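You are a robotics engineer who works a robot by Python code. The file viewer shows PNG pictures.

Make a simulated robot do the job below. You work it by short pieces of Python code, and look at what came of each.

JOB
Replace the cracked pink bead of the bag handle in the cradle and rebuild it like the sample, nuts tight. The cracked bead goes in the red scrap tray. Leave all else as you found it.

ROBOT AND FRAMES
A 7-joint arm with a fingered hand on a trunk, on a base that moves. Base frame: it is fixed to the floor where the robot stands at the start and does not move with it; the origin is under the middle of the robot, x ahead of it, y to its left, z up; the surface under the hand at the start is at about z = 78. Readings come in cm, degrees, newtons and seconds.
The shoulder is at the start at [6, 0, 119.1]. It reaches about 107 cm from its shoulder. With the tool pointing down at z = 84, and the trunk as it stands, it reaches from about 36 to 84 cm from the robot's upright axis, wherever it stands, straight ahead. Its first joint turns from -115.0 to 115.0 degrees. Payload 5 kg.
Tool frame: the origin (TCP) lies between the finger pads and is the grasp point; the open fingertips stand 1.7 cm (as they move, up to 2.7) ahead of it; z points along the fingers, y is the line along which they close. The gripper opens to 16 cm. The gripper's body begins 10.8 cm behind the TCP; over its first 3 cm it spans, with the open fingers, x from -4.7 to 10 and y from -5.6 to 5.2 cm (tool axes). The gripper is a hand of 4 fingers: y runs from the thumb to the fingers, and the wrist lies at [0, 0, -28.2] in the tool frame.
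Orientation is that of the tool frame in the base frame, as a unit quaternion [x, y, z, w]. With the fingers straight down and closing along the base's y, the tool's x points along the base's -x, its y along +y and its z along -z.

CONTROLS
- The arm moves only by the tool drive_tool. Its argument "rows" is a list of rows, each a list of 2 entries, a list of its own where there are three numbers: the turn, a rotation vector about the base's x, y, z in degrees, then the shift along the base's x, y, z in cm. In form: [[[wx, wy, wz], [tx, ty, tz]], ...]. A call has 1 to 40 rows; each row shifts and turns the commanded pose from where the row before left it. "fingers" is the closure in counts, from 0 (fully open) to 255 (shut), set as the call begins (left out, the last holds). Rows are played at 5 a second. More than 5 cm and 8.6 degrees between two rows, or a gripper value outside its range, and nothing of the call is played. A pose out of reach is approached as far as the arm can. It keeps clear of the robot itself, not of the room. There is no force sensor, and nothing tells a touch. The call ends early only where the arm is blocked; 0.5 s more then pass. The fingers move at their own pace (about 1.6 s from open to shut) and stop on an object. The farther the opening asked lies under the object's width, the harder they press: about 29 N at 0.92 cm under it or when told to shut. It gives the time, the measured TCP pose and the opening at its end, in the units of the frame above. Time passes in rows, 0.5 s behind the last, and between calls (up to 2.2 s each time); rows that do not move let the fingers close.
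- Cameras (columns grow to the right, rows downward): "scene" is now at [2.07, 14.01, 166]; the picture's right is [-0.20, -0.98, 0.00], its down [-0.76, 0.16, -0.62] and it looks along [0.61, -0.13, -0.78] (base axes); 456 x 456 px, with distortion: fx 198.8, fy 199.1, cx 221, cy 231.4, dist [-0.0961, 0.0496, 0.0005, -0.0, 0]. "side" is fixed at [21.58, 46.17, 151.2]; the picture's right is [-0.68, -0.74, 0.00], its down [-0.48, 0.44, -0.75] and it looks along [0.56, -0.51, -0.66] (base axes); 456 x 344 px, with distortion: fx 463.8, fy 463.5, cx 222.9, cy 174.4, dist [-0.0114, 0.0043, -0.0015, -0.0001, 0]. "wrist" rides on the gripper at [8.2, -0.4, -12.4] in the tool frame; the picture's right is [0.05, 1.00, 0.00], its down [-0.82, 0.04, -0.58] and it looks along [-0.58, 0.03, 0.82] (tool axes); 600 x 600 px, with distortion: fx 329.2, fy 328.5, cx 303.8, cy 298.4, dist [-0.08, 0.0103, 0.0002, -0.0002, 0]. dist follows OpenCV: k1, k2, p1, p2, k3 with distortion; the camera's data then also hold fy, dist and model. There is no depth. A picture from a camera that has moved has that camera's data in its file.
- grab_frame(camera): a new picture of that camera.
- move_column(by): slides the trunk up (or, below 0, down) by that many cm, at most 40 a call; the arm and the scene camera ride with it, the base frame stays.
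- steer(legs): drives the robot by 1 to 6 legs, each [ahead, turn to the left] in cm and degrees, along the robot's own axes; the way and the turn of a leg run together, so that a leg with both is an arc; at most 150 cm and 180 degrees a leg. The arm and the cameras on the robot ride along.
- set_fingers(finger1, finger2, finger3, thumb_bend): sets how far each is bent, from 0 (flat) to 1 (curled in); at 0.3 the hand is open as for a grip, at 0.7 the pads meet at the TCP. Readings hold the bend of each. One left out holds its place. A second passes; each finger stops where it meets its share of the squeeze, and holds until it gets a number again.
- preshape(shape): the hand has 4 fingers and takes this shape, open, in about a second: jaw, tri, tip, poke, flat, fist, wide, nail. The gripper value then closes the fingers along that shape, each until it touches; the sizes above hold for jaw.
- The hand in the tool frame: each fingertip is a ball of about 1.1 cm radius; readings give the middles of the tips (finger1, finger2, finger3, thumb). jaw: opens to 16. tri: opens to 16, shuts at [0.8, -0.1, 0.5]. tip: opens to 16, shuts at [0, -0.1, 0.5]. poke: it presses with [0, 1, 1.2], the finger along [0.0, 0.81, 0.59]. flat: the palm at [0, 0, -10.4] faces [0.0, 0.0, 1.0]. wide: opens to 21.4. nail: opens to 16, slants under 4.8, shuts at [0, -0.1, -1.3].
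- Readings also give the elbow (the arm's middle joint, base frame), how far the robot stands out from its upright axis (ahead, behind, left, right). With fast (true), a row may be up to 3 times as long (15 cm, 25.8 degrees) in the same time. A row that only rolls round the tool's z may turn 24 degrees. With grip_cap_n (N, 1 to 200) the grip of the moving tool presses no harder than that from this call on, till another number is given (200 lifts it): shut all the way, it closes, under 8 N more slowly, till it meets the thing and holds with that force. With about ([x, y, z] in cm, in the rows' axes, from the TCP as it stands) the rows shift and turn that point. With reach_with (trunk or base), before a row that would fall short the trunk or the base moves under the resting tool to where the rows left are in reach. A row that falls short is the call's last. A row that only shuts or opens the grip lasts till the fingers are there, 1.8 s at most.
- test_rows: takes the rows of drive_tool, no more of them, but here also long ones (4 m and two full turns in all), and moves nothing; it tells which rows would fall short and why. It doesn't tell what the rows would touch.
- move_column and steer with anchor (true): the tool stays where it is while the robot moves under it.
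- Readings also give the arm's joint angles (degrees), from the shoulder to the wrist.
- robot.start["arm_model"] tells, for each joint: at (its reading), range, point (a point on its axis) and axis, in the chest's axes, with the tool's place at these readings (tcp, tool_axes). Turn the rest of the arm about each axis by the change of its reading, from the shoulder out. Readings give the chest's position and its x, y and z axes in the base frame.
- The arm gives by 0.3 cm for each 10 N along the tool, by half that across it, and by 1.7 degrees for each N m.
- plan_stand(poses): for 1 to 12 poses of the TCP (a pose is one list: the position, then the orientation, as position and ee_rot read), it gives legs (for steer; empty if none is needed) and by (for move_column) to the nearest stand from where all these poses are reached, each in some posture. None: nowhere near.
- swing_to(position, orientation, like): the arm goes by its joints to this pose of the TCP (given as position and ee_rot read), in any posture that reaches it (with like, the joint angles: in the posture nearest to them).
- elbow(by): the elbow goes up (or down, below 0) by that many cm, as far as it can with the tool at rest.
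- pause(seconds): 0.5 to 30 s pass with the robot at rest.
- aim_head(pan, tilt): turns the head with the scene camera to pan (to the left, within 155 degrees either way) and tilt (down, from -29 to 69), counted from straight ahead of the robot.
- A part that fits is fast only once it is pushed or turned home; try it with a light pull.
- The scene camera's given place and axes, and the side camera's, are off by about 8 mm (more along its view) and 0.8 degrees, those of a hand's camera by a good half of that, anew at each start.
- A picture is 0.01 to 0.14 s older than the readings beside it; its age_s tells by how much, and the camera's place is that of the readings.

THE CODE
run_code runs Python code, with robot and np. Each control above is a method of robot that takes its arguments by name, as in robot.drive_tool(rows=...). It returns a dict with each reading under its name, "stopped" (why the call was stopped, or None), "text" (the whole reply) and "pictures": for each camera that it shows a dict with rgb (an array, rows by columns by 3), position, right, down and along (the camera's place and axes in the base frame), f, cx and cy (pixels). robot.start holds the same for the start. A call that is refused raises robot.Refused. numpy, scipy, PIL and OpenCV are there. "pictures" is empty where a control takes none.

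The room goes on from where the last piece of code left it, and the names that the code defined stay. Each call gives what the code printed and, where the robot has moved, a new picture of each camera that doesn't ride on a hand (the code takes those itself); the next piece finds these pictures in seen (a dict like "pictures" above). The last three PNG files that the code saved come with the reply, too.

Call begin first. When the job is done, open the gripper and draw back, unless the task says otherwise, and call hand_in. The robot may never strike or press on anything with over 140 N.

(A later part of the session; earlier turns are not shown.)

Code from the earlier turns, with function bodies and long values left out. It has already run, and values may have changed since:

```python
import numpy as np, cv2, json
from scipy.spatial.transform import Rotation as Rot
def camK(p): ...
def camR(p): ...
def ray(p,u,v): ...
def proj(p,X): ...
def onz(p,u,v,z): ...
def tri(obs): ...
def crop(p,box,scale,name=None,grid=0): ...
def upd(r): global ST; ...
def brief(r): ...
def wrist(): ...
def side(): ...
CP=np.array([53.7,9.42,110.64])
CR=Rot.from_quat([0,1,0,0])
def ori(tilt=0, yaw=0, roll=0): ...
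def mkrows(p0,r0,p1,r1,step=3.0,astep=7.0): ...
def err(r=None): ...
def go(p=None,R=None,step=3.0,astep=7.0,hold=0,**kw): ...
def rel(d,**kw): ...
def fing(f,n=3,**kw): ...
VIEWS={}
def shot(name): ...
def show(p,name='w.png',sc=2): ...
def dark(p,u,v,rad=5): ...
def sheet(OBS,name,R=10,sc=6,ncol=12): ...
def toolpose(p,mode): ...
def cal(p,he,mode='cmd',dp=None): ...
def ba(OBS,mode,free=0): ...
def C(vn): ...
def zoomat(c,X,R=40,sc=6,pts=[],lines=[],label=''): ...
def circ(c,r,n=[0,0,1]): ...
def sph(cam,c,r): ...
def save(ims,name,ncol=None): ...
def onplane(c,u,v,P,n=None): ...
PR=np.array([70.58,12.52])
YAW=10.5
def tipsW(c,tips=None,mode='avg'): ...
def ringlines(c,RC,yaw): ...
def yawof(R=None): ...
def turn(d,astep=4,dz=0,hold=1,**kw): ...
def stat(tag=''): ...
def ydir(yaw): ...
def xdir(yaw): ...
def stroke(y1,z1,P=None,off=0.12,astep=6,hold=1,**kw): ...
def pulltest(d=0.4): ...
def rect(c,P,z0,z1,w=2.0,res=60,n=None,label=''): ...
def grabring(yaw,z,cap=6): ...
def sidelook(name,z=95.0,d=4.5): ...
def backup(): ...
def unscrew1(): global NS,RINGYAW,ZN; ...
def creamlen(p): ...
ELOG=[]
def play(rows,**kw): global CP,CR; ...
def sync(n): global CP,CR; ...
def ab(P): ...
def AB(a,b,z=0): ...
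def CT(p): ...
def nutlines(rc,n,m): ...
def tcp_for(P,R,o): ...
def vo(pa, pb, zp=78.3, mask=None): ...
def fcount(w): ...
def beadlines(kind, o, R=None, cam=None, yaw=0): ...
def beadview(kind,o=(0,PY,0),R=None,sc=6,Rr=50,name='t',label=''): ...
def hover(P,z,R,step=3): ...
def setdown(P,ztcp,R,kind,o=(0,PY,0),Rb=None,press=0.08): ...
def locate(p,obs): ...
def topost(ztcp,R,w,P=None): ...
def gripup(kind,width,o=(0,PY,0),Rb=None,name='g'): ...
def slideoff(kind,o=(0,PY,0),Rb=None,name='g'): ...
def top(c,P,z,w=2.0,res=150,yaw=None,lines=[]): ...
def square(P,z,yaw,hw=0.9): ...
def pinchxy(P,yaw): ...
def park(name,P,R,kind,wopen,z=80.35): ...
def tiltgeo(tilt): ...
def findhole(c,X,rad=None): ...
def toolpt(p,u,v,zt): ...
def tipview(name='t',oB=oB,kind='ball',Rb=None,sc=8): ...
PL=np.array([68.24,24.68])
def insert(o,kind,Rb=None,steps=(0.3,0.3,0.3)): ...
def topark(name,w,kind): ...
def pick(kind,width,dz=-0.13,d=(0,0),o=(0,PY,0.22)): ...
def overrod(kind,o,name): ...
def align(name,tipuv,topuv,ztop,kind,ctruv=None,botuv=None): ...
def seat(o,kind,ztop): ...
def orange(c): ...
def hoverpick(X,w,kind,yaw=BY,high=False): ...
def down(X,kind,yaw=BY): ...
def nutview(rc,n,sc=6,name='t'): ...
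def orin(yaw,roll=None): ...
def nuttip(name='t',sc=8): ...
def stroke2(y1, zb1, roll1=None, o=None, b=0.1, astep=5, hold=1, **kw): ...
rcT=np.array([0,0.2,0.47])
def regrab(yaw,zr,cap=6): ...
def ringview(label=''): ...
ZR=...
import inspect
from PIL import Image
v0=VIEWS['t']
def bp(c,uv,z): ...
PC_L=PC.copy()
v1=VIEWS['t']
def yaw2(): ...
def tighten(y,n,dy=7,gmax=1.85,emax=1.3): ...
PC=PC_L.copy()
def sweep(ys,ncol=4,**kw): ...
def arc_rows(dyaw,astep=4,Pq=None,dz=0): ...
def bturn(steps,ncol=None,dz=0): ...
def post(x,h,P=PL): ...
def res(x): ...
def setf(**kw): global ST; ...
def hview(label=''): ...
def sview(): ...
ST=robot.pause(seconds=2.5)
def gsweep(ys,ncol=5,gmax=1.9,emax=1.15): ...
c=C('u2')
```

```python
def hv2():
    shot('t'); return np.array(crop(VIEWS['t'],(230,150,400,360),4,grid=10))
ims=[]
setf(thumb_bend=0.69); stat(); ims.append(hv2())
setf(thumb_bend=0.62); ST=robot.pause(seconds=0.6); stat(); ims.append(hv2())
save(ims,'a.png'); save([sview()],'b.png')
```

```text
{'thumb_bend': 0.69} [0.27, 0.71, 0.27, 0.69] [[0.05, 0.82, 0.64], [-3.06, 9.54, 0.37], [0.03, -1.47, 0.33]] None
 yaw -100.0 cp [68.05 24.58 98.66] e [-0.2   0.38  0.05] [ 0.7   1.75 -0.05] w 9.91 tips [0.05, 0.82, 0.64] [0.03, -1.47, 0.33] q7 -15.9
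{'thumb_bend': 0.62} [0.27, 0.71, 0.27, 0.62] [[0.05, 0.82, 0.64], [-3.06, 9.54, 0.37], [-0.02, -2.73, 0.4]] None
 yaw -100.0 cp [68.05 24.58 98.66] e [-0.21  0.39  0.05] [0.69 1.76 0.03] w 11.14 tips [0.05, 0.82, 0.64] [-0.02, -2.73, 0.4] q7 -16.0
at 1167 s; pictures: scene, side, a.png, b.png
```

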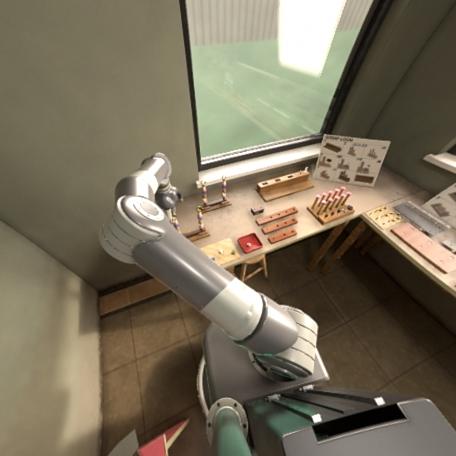

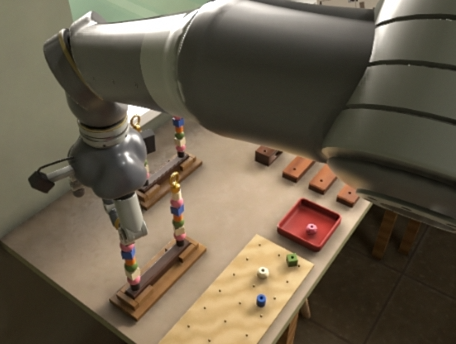

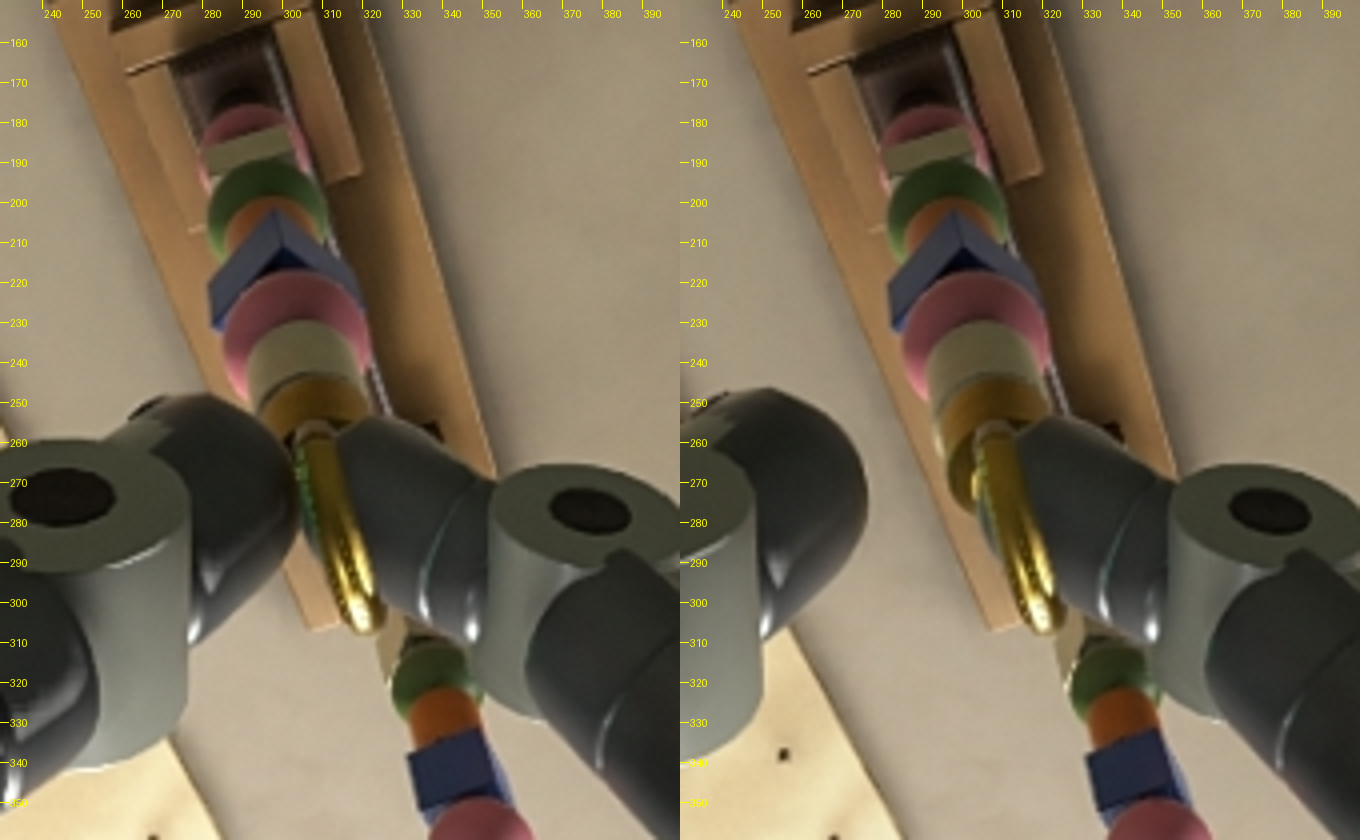

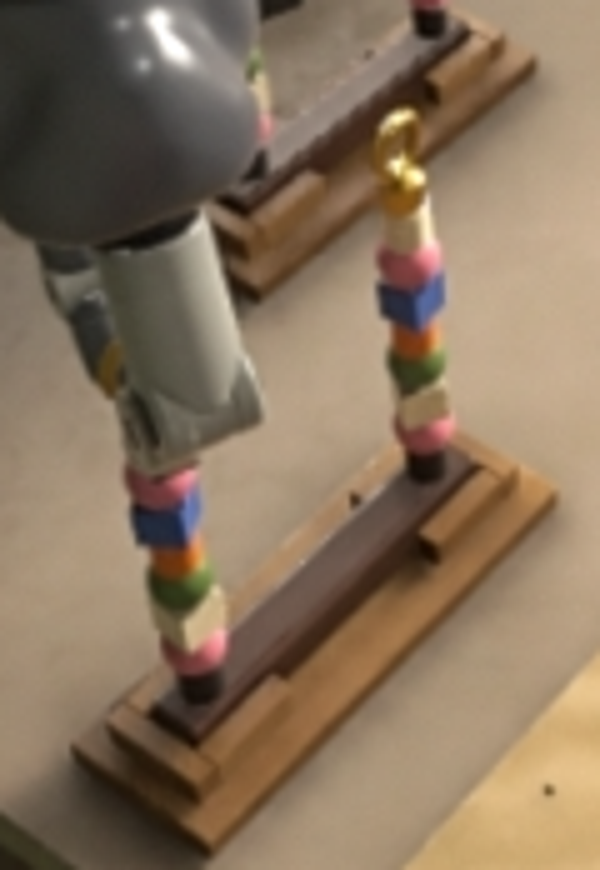

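```python
ims=[]
setf(finger2=0.68); stat(); ims.append(hv2())
setf(finger2=0.61); ST=robot.pause(seconds=0.6); stat(); ims.append(hv2())
print(ST['text'])
save(ims,'a.png'); Image.fromarray(VIEWS['t']['rgb']).resize((900,900)).save('b.png')
```

```text
{'finger2': 0.68} [0.27, 0.67, 0.27, 0.62] [[0.04, 1.56, 0.66], [-3.06, 9.54, 0.37], [-0.02, -2.73, 0.4]] None
 yaw -100.0 cp [68.05 24.58 98.66] e [-0.22  0.4   0.01] [0.69 1.76 0.03] w 11.14 tips [0.04, 1.56, 0.66] [-0.02, -2.73, 0.4] q7 -16.0
{'finger2': 0.61} [0.27, 0.61, 0.27, 0.62] [[0.0, 2.8, 0.68], [-3.06, 9.54, 0.37], [-0.02, -2.73, 0.4]] None
 yaw -100.0 cp [68.05 24.58 98.66] e [-0.22  0.4   0.02] [0.69 1.76 0.03] w 11.14 tips [0.0, 2.8, 0.68] [-0.02, -2.73, 0.4] q7 -16.0
t: 1169.1
position: [67.83, 24.98, 98.68]
ee_rot: [0.765, 0.642, 0.037, 0.039]
gripper_width: 11.14
shape: fingers
bend: [0.27, 0.61, 0.27, 0.62]
fingertips: [[2.95, 9.52, 0.4], [0.0, 2.8, 0.68], [-3.06, 9.54, 0.37], [-0.02, -2.73, 0.4]]
joint angles: [-56.6, 56.5, -56.6, 80.8, 27.7, 73.5, -16.0]
elbow: [27.07, 26.05, 138.89]
trunk travel left (down, up): [-80.0, 19.0]
robot x, y, heading: [0.13, -0.41, 0.1]
stands out: [79.2, 30.2, 36.0, 34.5]
chest position: [0.07, -0.01, 119.17]
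chest axes: [[1.0, 0.0, -0.0001], [0.0, 1.0, -0.0002], [0.0001, 0.0002, 1.0]]
head pan, tilt: [-11.6, 51.3]
at 1169 s; pictures: scene, side, a.png, b.png
```

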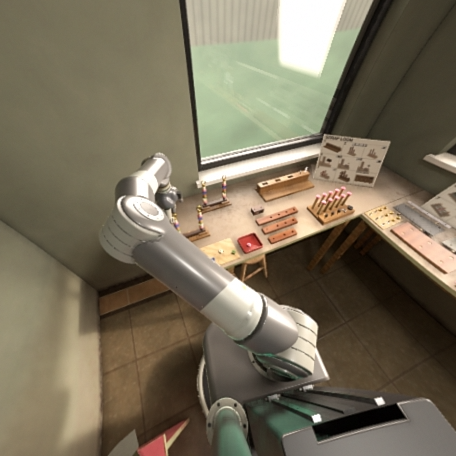

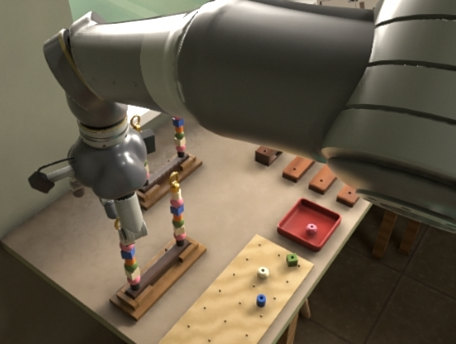

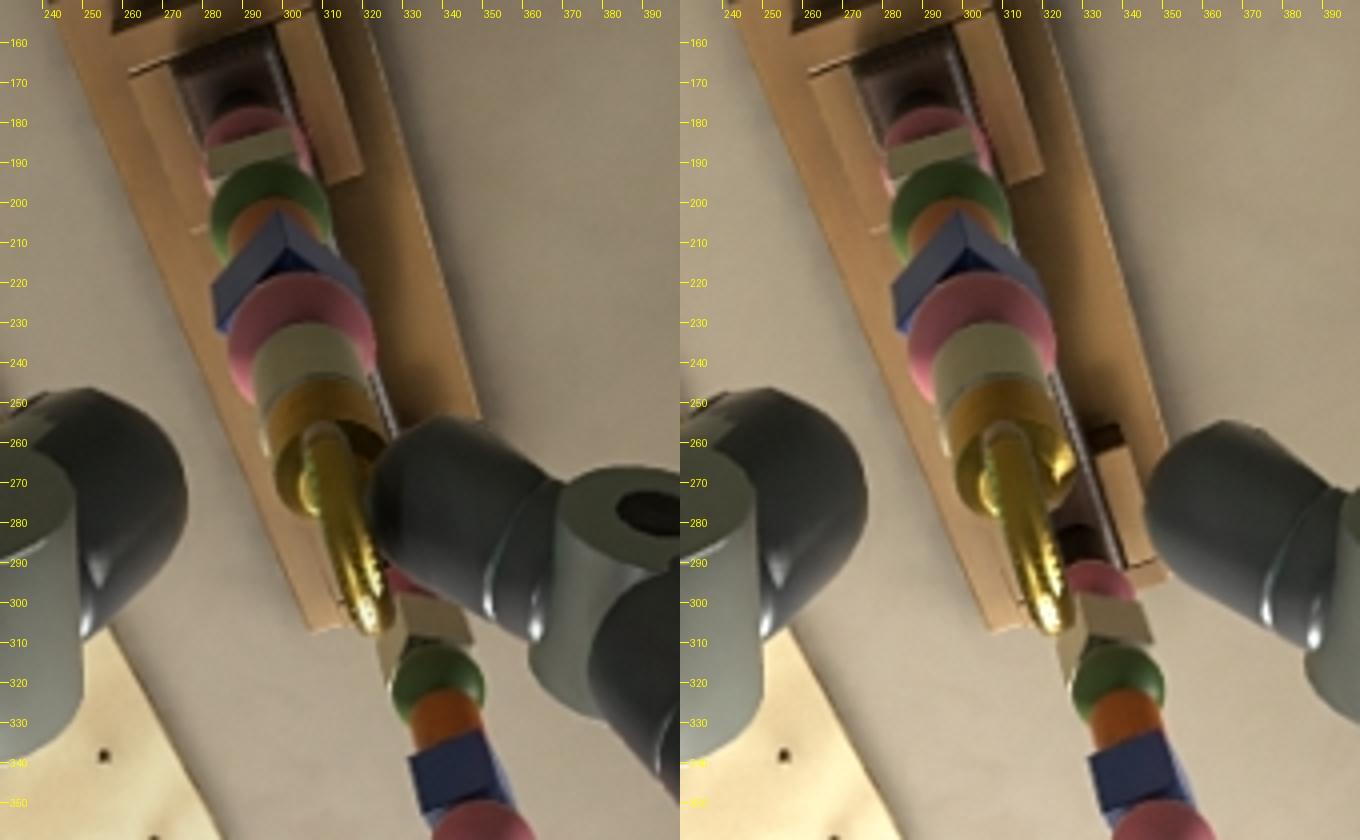

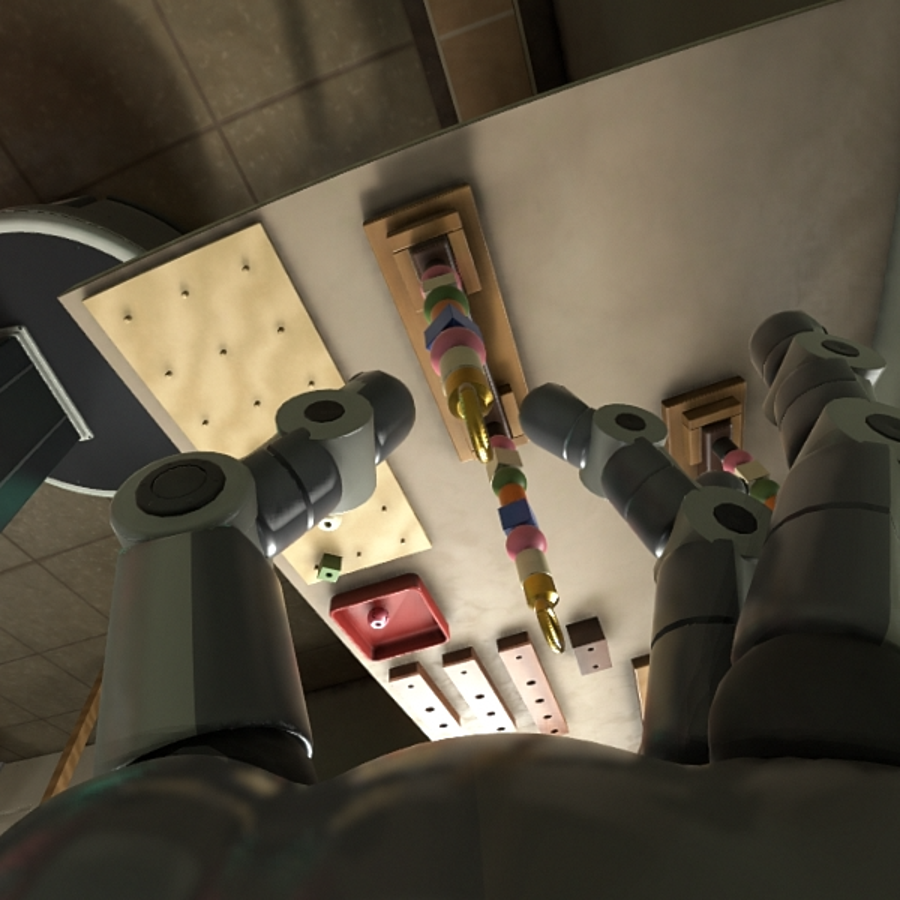

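```python
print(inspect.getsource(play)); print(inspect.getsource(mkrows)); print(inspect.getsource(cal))
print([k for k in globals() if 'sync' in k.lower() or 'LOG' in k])
print(robot.test_rows(rows=[[[0,0,0],[0,0,0]]])['text'])
Rm=Rot.from_quat(ST['ee_rot']); print('from CP',[np.round(CP+CR.apply(t),1) for t in ST['fingertips']]); print('from meas',[np.round(np.array(ST['position'])+Rm.apply(t),1) for t in ST['fingertips']])
```

```text
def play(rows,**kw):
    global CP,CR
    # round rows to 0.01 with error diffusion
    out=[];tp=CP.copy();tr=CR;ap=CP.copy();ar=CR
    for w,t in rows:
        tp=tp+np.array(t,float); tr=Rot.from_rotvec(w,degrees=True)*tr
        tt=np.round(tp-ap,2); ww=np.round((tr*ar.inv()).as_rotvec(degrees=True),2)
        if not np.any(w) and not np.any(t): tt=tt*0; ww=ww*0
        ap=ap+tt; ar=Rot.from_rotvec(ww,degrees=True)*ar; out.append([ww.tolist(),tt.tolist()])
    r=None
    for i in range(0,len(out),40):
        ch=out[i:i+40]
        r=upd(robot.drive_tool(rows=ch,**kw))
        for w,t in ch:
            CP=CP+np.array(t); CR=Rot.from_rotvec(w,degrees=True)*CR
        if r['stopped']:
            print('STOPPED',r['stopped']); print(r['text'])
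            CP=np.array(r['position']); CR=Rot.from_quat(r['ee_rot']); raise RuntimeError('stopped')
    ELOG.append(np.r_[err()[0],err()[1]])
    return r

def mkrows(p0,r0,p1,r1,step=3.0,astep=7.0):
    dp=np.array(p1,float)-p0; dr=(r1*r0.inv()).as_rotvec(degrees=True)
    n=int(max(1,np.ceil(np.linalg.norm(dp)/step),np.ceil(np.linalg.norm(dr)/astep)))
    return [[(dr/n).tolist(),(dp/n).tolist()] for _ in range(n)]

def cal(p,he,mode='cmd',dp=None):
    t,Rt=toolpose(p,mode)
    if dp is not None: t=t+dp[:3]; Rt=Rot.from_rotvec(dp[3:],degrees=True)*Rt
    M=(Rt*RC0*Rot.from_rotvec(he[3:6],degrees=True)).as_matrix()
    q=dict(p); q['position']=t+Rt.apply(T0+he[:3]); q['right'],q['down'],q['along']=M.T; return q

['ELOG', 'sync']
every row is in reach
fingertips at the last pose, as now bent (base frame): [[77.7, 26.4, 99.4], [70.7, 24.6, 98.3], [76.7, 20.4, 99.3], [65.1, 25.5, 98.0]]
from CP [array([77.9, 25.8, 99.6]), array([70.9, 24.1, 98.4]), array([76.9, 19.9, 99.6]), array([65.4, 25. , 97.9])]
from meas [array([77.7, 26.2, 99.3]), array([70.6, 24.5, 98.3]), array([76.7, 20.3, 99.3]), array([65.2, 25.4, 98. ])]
at 1169 s; pictures: scene, side
```

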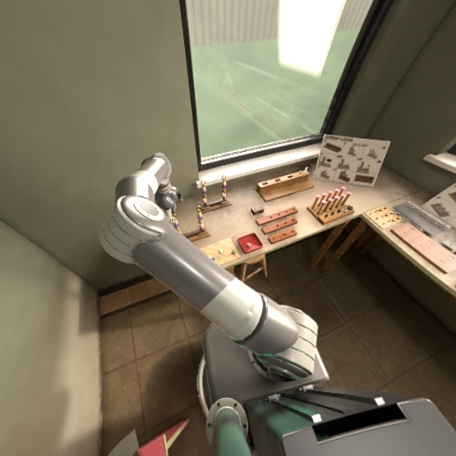

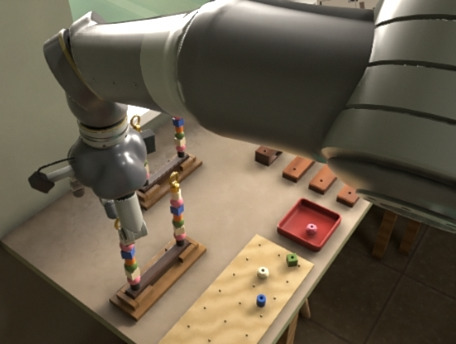

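```python
E=np.array(ELOG[-160:-20]); eb=np.median(E,0); print(np.round(eb,2))
CP=np.array(ST['position'])-eb[:3]; CR=Rot.from_quat(ST['ee_rot'])
fing(fcount(3.6),n=5,grip_cap_n=15); stat(); print(ST['shape'],ST['fingertips'])
rel([0,0,4.0],step=1.0)
r=robot.elbow(by=8); print(r['elbow'],r['joint angles'],r['position'])
n0=len(ELOG)
for y,dz in ((-91,0),(-70,1),(-50,0.3),(-70,1.2),(-110,0.4),(-91,1),(-80,0.2),(-91,0)):
    go(tcp_for(PC+0.1*ydir(y)+[0,0,ZR+4+dz],orin(y),rcT),orin(y),hold=1)
E=np.array(ELOG[n0:]); print(np.round(E,2)); print(np.round(E.mean(0),2)); print(ST['elbow'],ST['joint angles'])
```

```text
[ 0.03  0.09  0.05 -0.04  0.03  0.07]
 yaw -100.0 cp [67.8  24.89 98.63] e [0.03 0.09 0.05] [0. 0. 0.] w 3.45 tips [0.0, 2.8, 0.68] [-0.01, -2.97, 0.43] q7 -16.0
tip [[2.98, 12.33, -1.49], [0.0, 2.8, 0.68], [-3.04, 12.4, -1.51], [-0.01, -2.97, 0.43]]
[29.83, 15.52, 146.3] [-35.9, 41.2, -19.5, 79.2, -6.3, 66.0, 7.7] [67.86, 25.0, 102.69]
[[ 0.04  0.11  0.11  0.07  0.21  0.02]
 [ 0.15  0.19  0.11 -0.18 -0.02  0.15]
 [ 0.07  0.2   0.06 -0.24 -0.19 -0.18]
 [ 0.12 -0.08  0.08 -0.27  0.05 -0.01]
 [-0.03  0.01  0.16  0.17 -0.02  0.  ]
 [ 0.05  0.16  0.16 -0.09 -0.1  -0.07]
 [-0.02  0.05  0.1  -0.03 -0.14 -0.09]
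 [ 0.07  0.07  0.18 -0.07 -0.1  -0.39]]
[ 0.06  0.09  0.12 -0.08 -0.04 -0.07]
[29.62, 14.36, 146.71] [-33.6, 39.5, -16.0, 81.4, -8.1, 62.0, 1.6]
at 1182 s; pictures: scene, side
```

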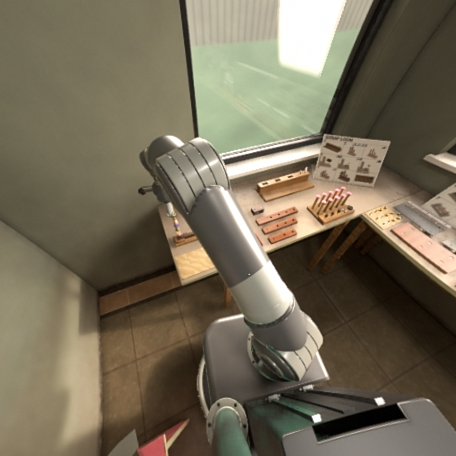

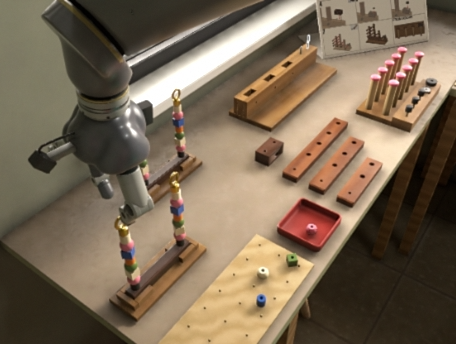

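```python
d=E.mean(0)-eb; CP=CP+d[:3]; CR=Rot.from_rotvec(d[3:],degrees=True)*CR
YREF=-90
go(tcp_for(PC+0.1*ydir(-92)+[0,0,ZR],orin(-92),rcT),orin(-92),step=1.0,hold=2); stat()
ims=[ringview('open'),zoomat(CT(v0),[0,0,1.6],(40,55),5,label='L ref'),zoomat(CT(v1),[0,0,1.6],(40,55),5,label='R ref')]
save(ims,'a.png')
```

```text
yaw -92.0 cp [68.04 24.55 98.66] e [0.03 0.14 0.05] [-0.13 -0.03  0.37] w 3.48 tips [0.0, 2.8, 0.68] [-0.01, -2.97, 0.43] q7 3.4
at 1183 s; pictures: scene, side, a.png
```

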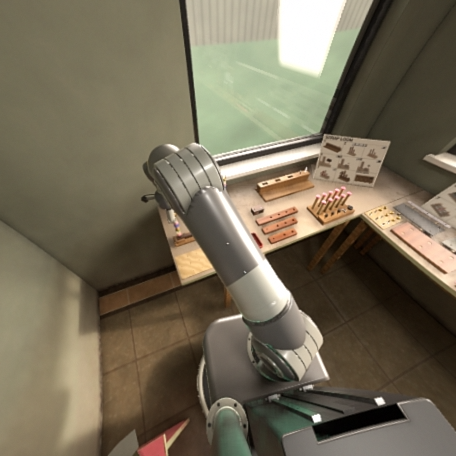

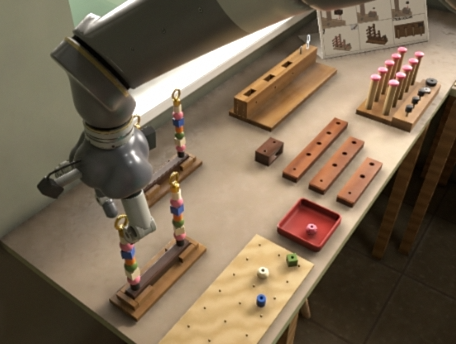

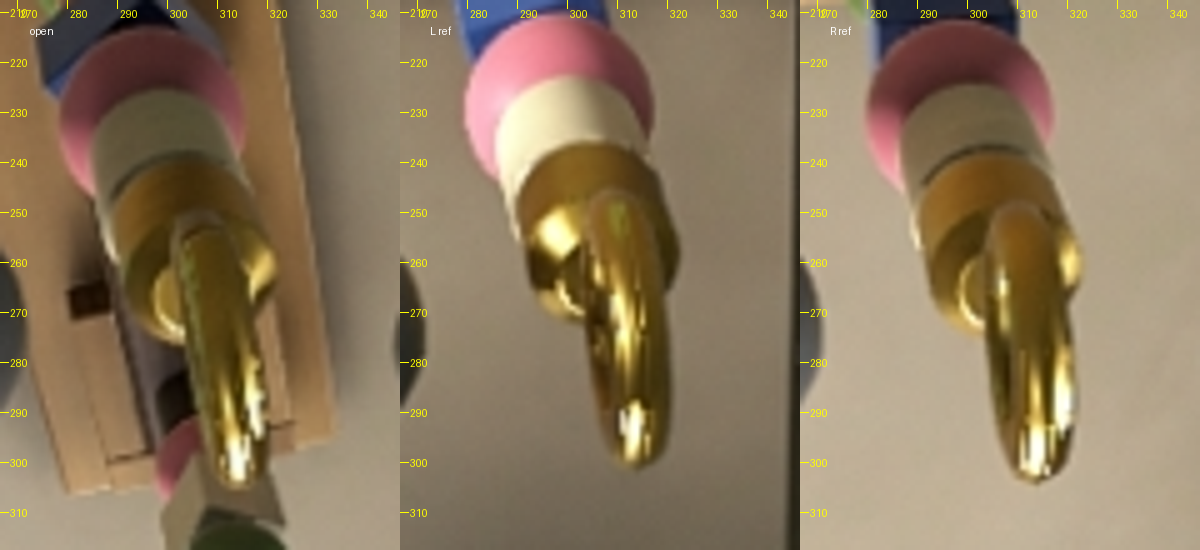

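```python
rel(0.08*xdir(-92),hold=0); PC=PC+0.05*xdir(-92)
fing(226,n=2,grip_cap_n=6); fing(255,n=5,grip_cap_n=6); fing(255,n=3,grip_cap_n=20); stat('20N')
yy=gsweep([-93,-103,-113,-123,-133]); print(ST['elbow'])
```

```text
20N yaw -92.0 cp [68.04 24.47 98.66] e [-0.13  0.39  0.17] [-0.09  0.13 -0.04] w 0.01 tips [0.0, 0.86, 0.63] [-0.02, -0.55, 0.07] q7 3.7
-93: tq 0.33 gap 0.90 [0.11 0.06 0.04]
guard
[30.83, 15.09, 144.93]
at 1189 s; pictures: scene, side, a.png
```

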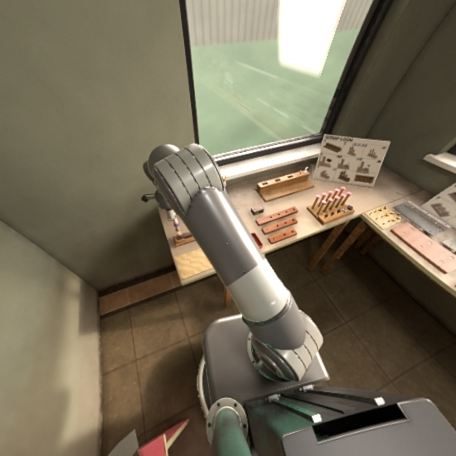

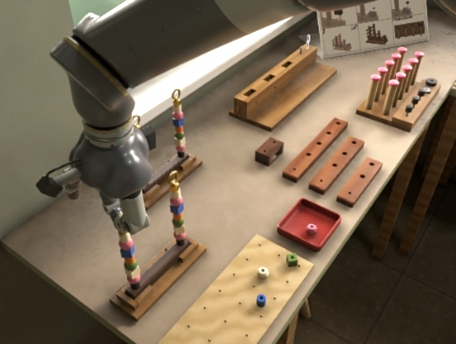

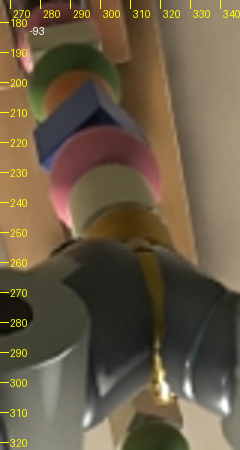

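```python
stat(); print(ST['bend'])
ims=[hv2()]
setf(thumb_bend=0.69); stat(); ims.append(hv2())
fing(fcount(3.6),n=6,grip_cap_n=15); stat(); ims.append(hv2())
save(ims,'a.png')
print(robot.test_rows(rows=[[[0,0,0],[0,0,0]]])['text']); print('from CP',[np.round(CP+CR.apply(t),1) for t in ST['fingertips']])
```

```text
yaw -93.0 cp [68.04 24.51 98.66] e [0.11 0.06 0.04] [0.12 0.29 0.33] w 0.01 tips [0.0, 0.39, 0.37] [-0.03, -0.51, 0.12] q7 3.9
[0.27, 0.72, 0.27, 0.73]
{'thumb_bend': 0.69} [0.27, 0.72, 0.27, 0.69] [[-0.04, 0.36, 0.49], [-2.98, 9.48, 0.38], [-0.01, -1.73, 0.57]] None
 yaw -93.0 cp [68.04 24.51 98.66] e [0.12 0.02 0.04] [-0.11  0.38  0.15] w 10.03 tips [-0.04, 0.36, 0.49] [-0.01, -1.73, 0.57] q7 4.2
 yaw -93.0 cp [68.04 24.51 98.66] e [0.11 0.04 0.05] [-0.11  0.38  0.15] w 3.42 tips [0.1, 2.78, 0.7] [-0.01, -3.08, 0.39] q7 4.2
every row is in reach
fingertips at the last pose, as now bent (base frame): [[80.3, 27.1, 101.8], [70.9, 24.5, 98.4], [79.9, 21.1, 101.7], [65.0, 24.8, 97.9]]
from CP [array([ 80.2,  26.9, 101.7]), array([70.9, 24.5, 98.4]), array([ 79.9,  20.9, 101.6]), array([65.1, 24.7, 97.8])]
at 1192 s; pictures: scene, side
```

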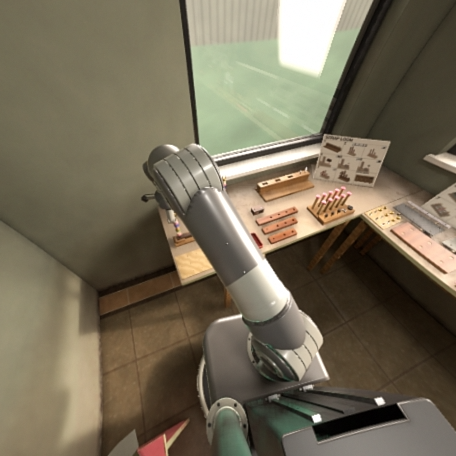

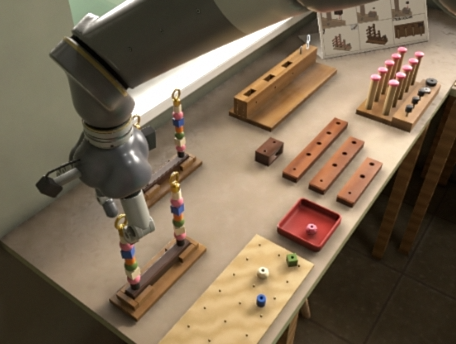

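```python
save(ims,'c.png')
Image.fromarray(VIEWS['t']['rgb']).resize((900,900)).save('d.png')
```

```text
at 1192 s; pictures: d.png
```

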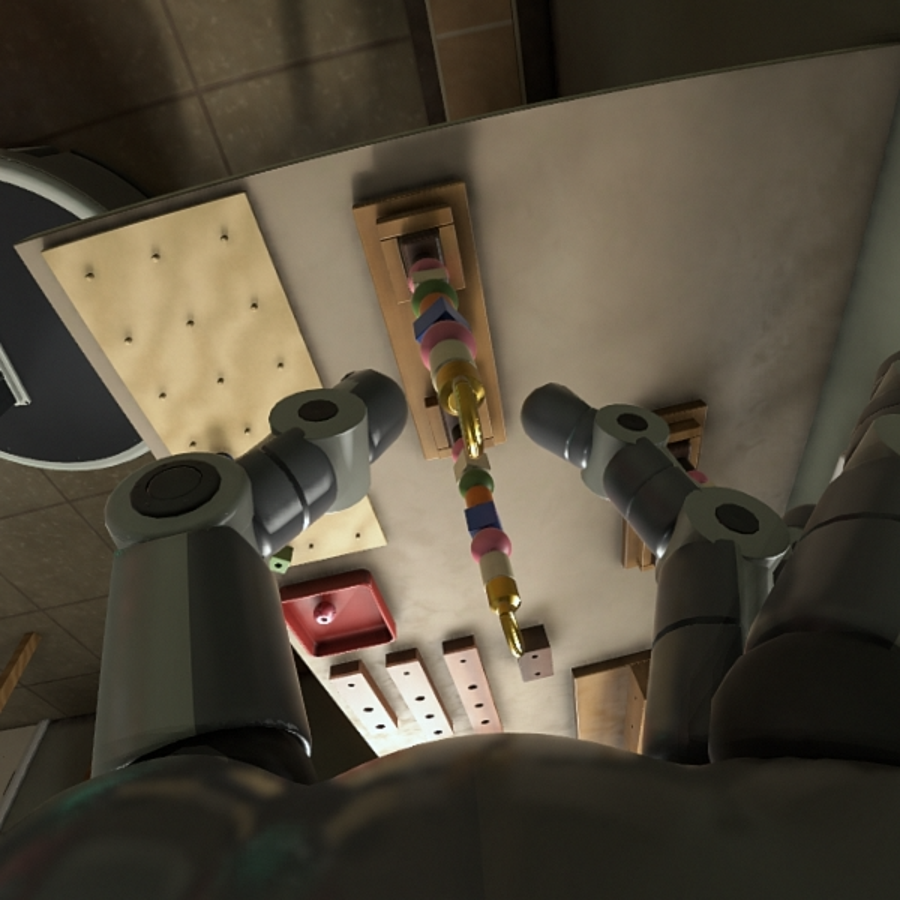

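```python
Image.fromarray(np.hstack(ims)).resize((1785,735)).save('a.png')
```

```text
at 1192 s; pictures: a.png
```

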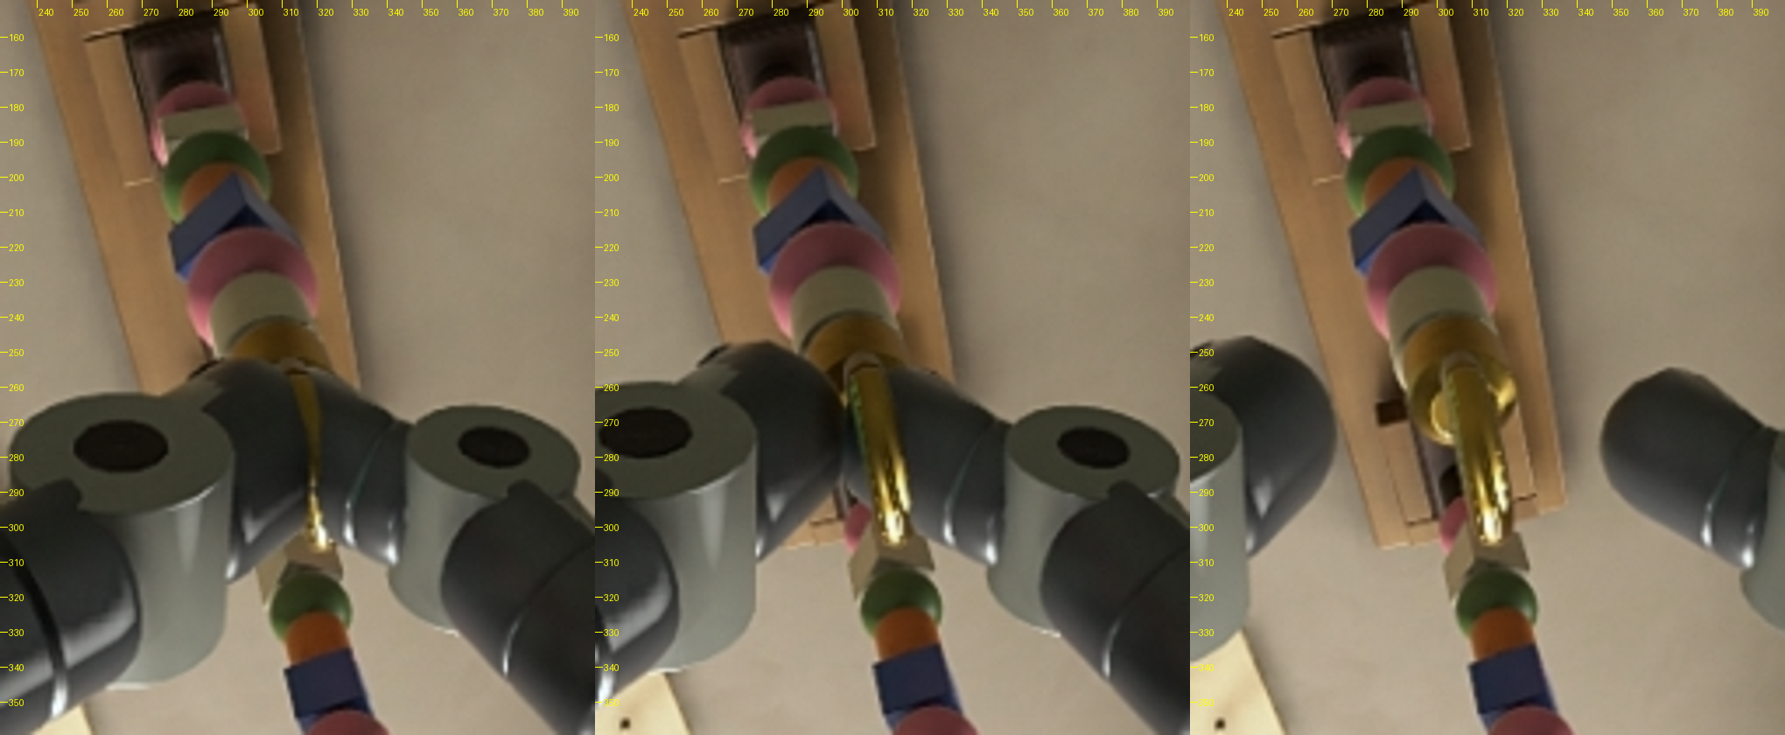

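```python
PC=PC_L.copy()
go(tcp_for(PC+0.1*ydir(-90)+[0,0,ZR],orin(-90),rcT),orin(-90),step=1.0,hold=1); stat()
def gap(): return ST['fingertips'][1][1]-ST['fingertips'][3][1]
ims=[ringview('open')]
fing(226,n=2,grip_cap_n=6); fing(255,n=5,grip_cap_n=6); stat('6N'); print(gap(),ST['bend']); ims.append(ringview('6N'))
if gap()>1.45:
    fing(255,n=3,grip_cap_n=10); stat('10N'); print(gap(),ST['bend']); ims.append(ringview('10N'))
if gap()>1.45:
    fing(255,n=3,grip_cap_n=14); stat('14N'); print(gap(),ST['bend']); ims.append(ringview('14N'))
save(ims,'a.png')
```

```text
yaw -90.0 cp [68.04 24.55 98.66] e [0.12 0.14 0.12] [-0.16  0.38  0.07] w 3.42 tips [0.1, 2.78, 0.7] [-0.01, -3.08, 0.39] q7 1.7
6N yaw -90.0 cp [68.04 24.55 98.66] e [0.14 0.19 0.1 ] [-0.16  0.38  0.07] w 0.01 tips [0.02, 0.91, 0.57] [-0.02, -1.11, 0.39] q7 1.6
2.02 [0.22, 0.7, 0.14, 0.7]
10N yaw -90.0 cp [68.04 24.55 98.66] e [0.14 0.19 0.11] [-0.16  0.21  0.07] w 0.01 tips [0.02, 0.91, 0.57] [-0.04, -0.91, 0.45] q7 1.6
1.82 [0.27, 0.71, 0.26, 0.7]
14N yaw -90.0 cp [68.04 24.55 98.66] e [0.14 0.23 0.12] [-0.25 -0.03  0.22] w 0.01 tips [0.01, 0.89, 0.65] [-0.04, -0.91, 0.45] q7 1.7
1.8 [0.27, 0.71, 0.27, 0.7]
at 1199 s; pictures: scene, side, a.png
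```

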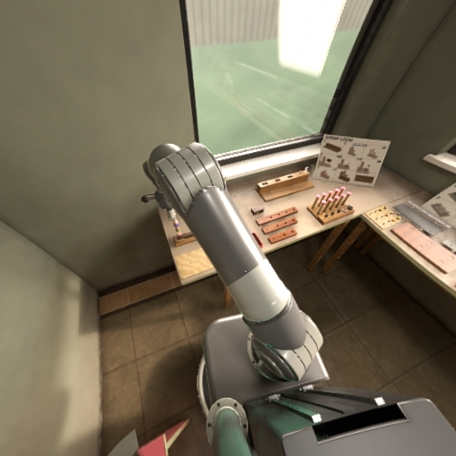

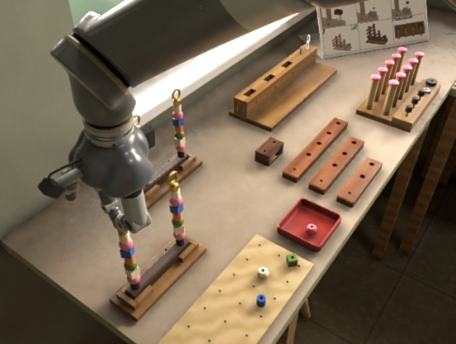

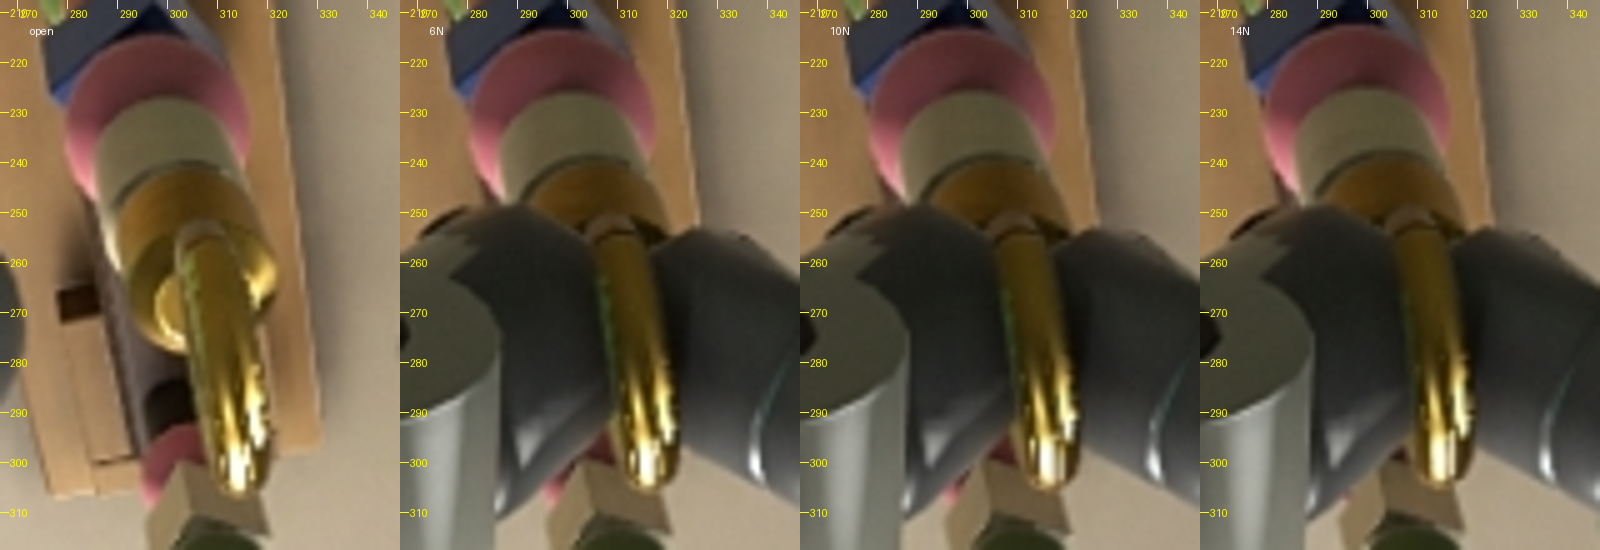

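```python
yy=gsweep([-100,-110,-120,-130],gmax=2.15); print(ST['elbow'])
```

```text
-100: tq 0.56 gap 1.05 [-0.01  0.21  0.08]
guard
[30.39, 16.16, 145.05]
at 1201 s; pictures: scene, side, a.png
```

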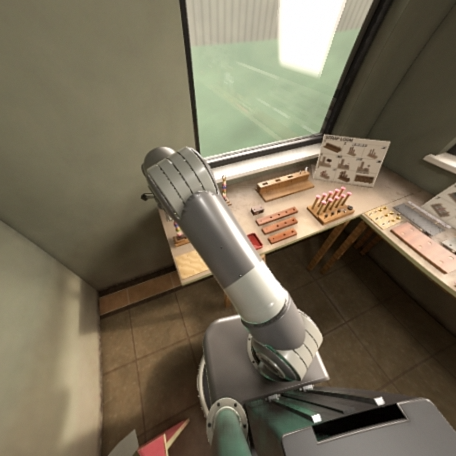

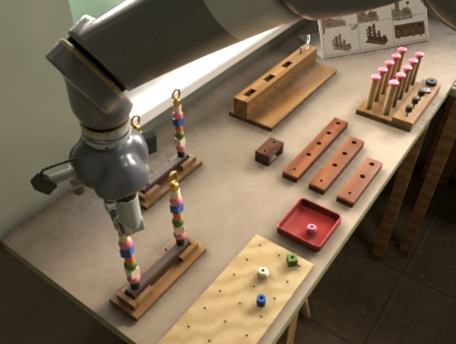

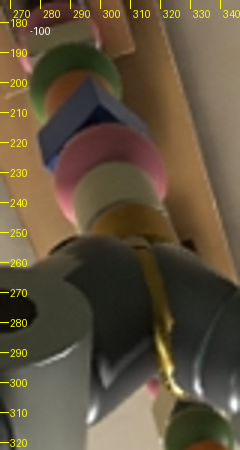

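```python
stat(); ims=[hv2()]
setf(thumb_bend=0.69); stat()
fing(fcount(3.6),n=6,grip_cap_n=15); stat(); ims.append(hv2())
save(ims,'c.png')
rel([0,0,3.4],step=1.2); zc=(CP+CR.apply(rcT))[2]; YREF=-40
stroke2(YAW,zc,roll1=0,o=rcT,astep=8.2,hold=0); stat()
c=sidelook('z9',95.0,5.4); stat(); print(ST['joint angles'],ST['elbow'])
save([rect(c,PL,78,100.5,res=45,label='L'),rect(C('z8'),PL,78,100.5,res=45,label='L before'),rect(c,PR,78,100.5,res=45,label='R'),rect(C('z8'),PR,78,100.5,res=45,label='R before')],'a.png')
Image.fromarray(c['rgb']).resize((900,900)).save('b.png')
```

```text
yaw -100.0 cp [68.04 24.58 98.66] e [-0.01  0.21  0.08] [-0.07 -0.05  0.56] w 0.01 tips [0.0, 0.59, 0.5] [0.04, -0.46, 0.18] q7 9.9
{'thumb_bend': 0.69} [0.27, 0.71, 0.27, 0.7] [[-0.04, 0.8, 0.55], [-3.03, 9.36, 0.5], [0.0, -0.83, 0.35]] None
 yaw -100.0 cp [68.04 24.58 98.66] e [0.03 0.18 0.11] [-0.12  0.03  0.23] w 9.27 tips [-0.04, 0.8, 0.55] [0.0, -0.83, 0.35] q7 10.2
 yaw -100.0 cp [68.04 24.58 98.66] e [0.01 0.05 0.1 ] [-0.2   0.12  0.23] w 3.47 tips [0.05, 2.87, 0.55] [-0.07, -3.06, 0.4] q7 10.2
 yaw 10.5 cp [ 68.22  24.45 102.09] e [ 0.1   0.09 -0.01] [0.09 0.23 0.28] w 3.47 tips [0.05, 2.87, 0.55] [-0.07, -3.06, 0.4] q7 -96.9
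 yaw 10.5 cp [62.93 23.69 95.  ] e [ 0.03  0.3  -0.04] [-0.19  0.2   0.02] w 3.47 tips [0.05, 2.87, 0.55] [-0.07, -3.06, 0.4] q7 -32.7
[-74.9, 50.7, -49.7, 129.7, 7.0, -39.9, -32.7] [17.05, 29.56, 141.88]
at 1214 s; pictures: scene, side, c.png, a.png, b.png
```

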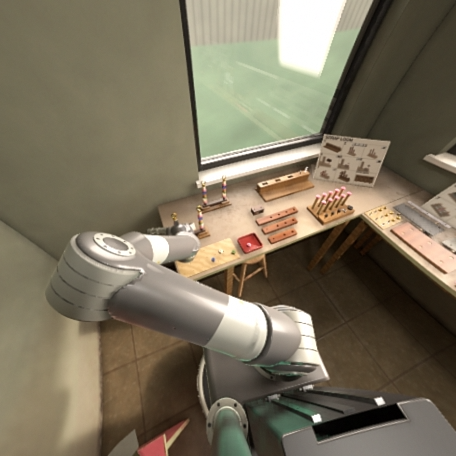

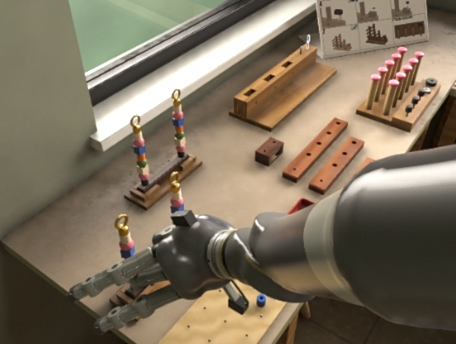

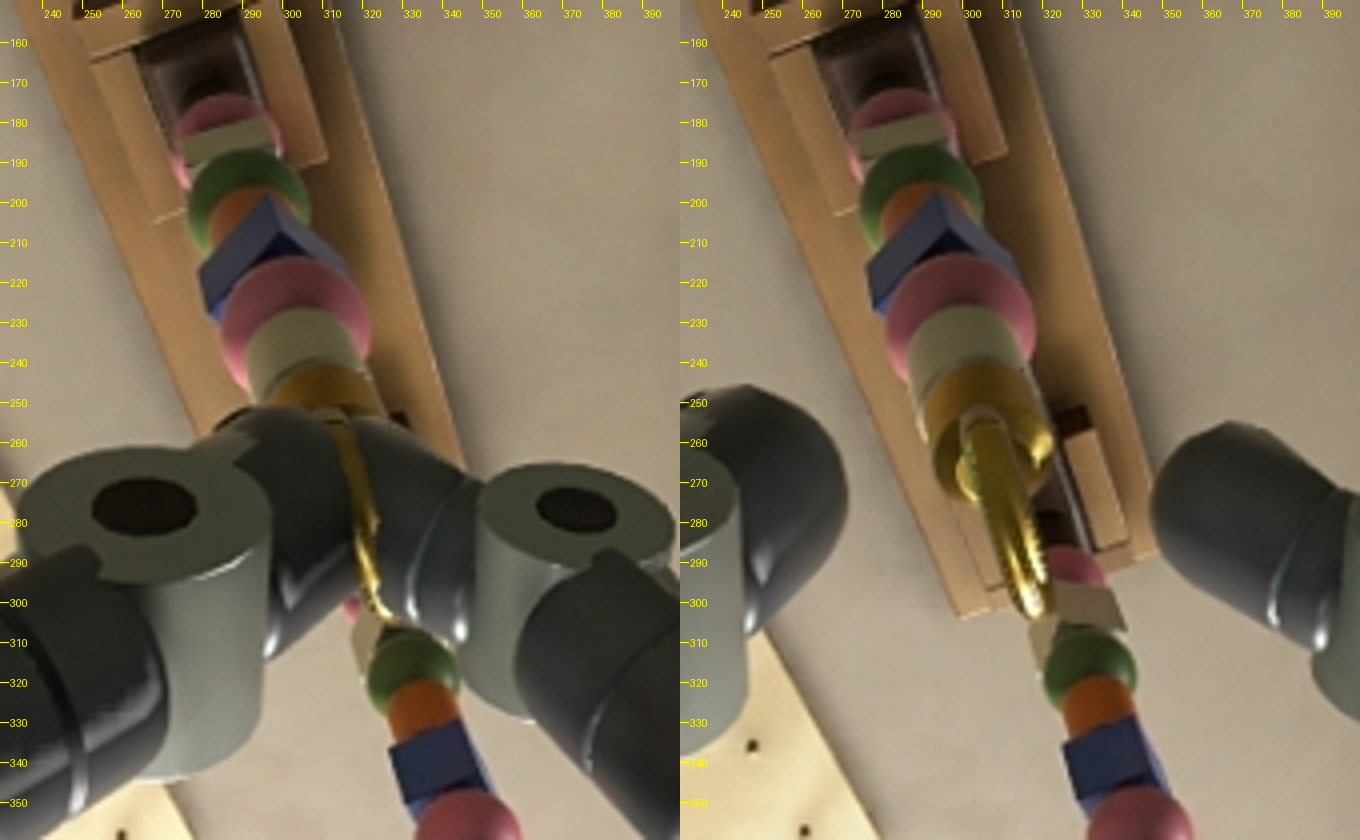

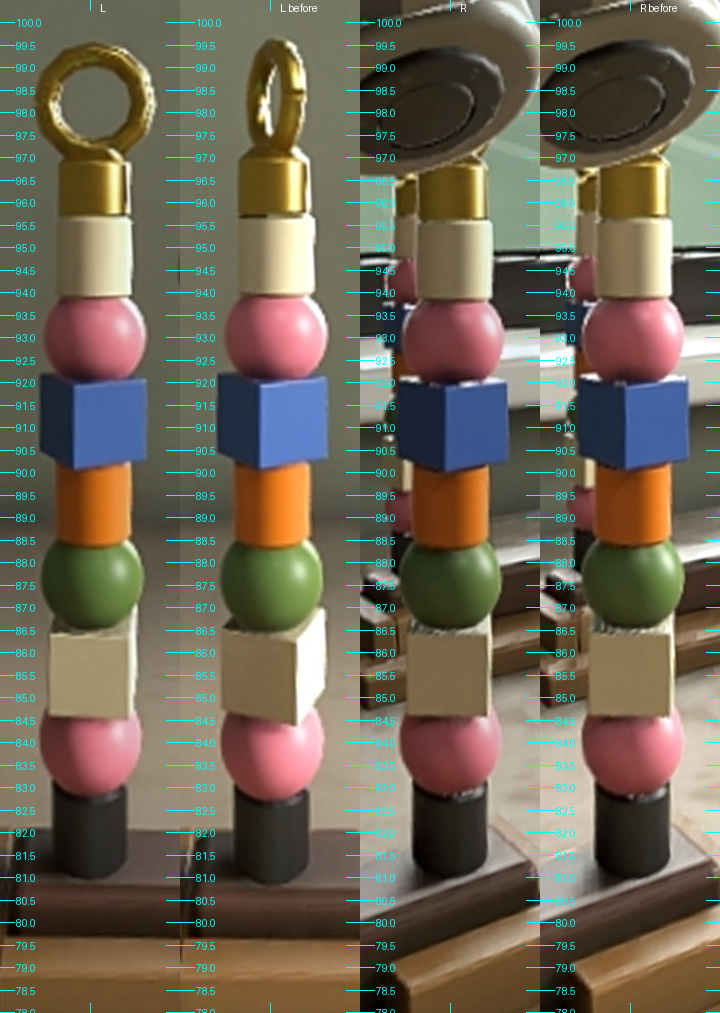

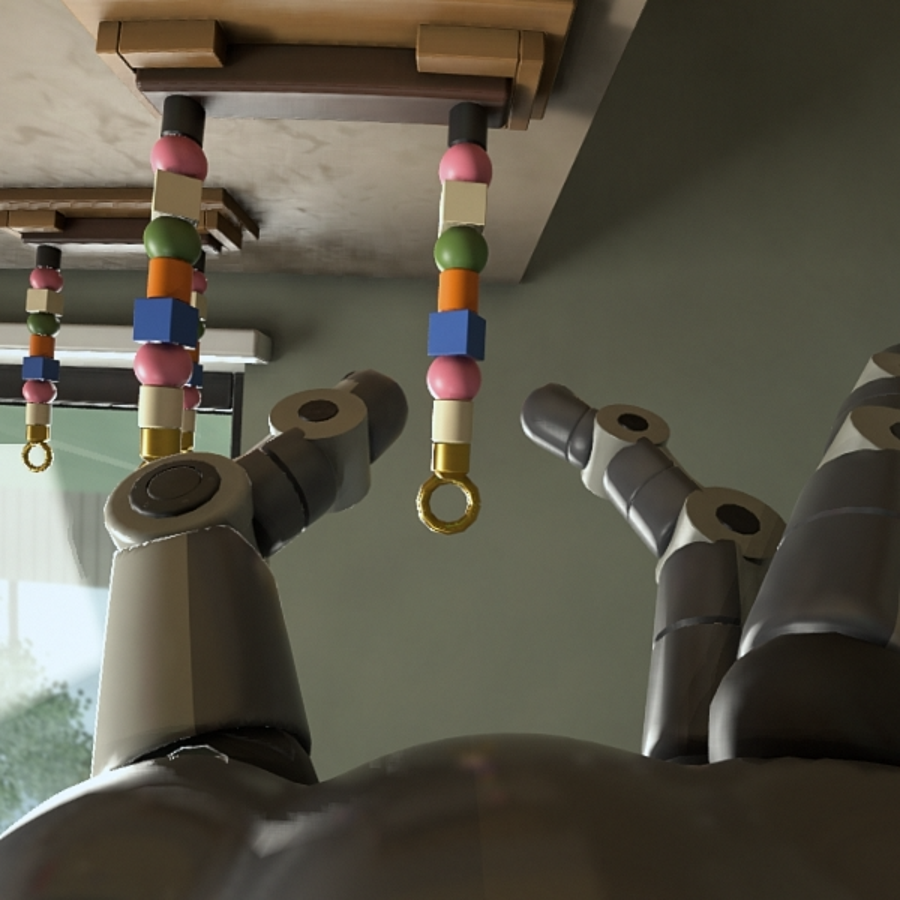

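```python
shot('w1'); t1=ST['t']
ST=robot.pause(seconds=6); shot('w2'); print(t1,ST['t'])
a=np.array(crop(VIEWS['w1'],(270,50,345,370),3,grid=20)); b=np.array(crop(VIEWS['w2'],(270,50,345,370),3,grid=20))
save([a,b,np.clip(128+3*(a.astype(int)-b),0,255).astype(np.uint8)],'a.png')
```

```text
1213.6 1219.6
at 1220 s; pictures: scene, side, a.png
```

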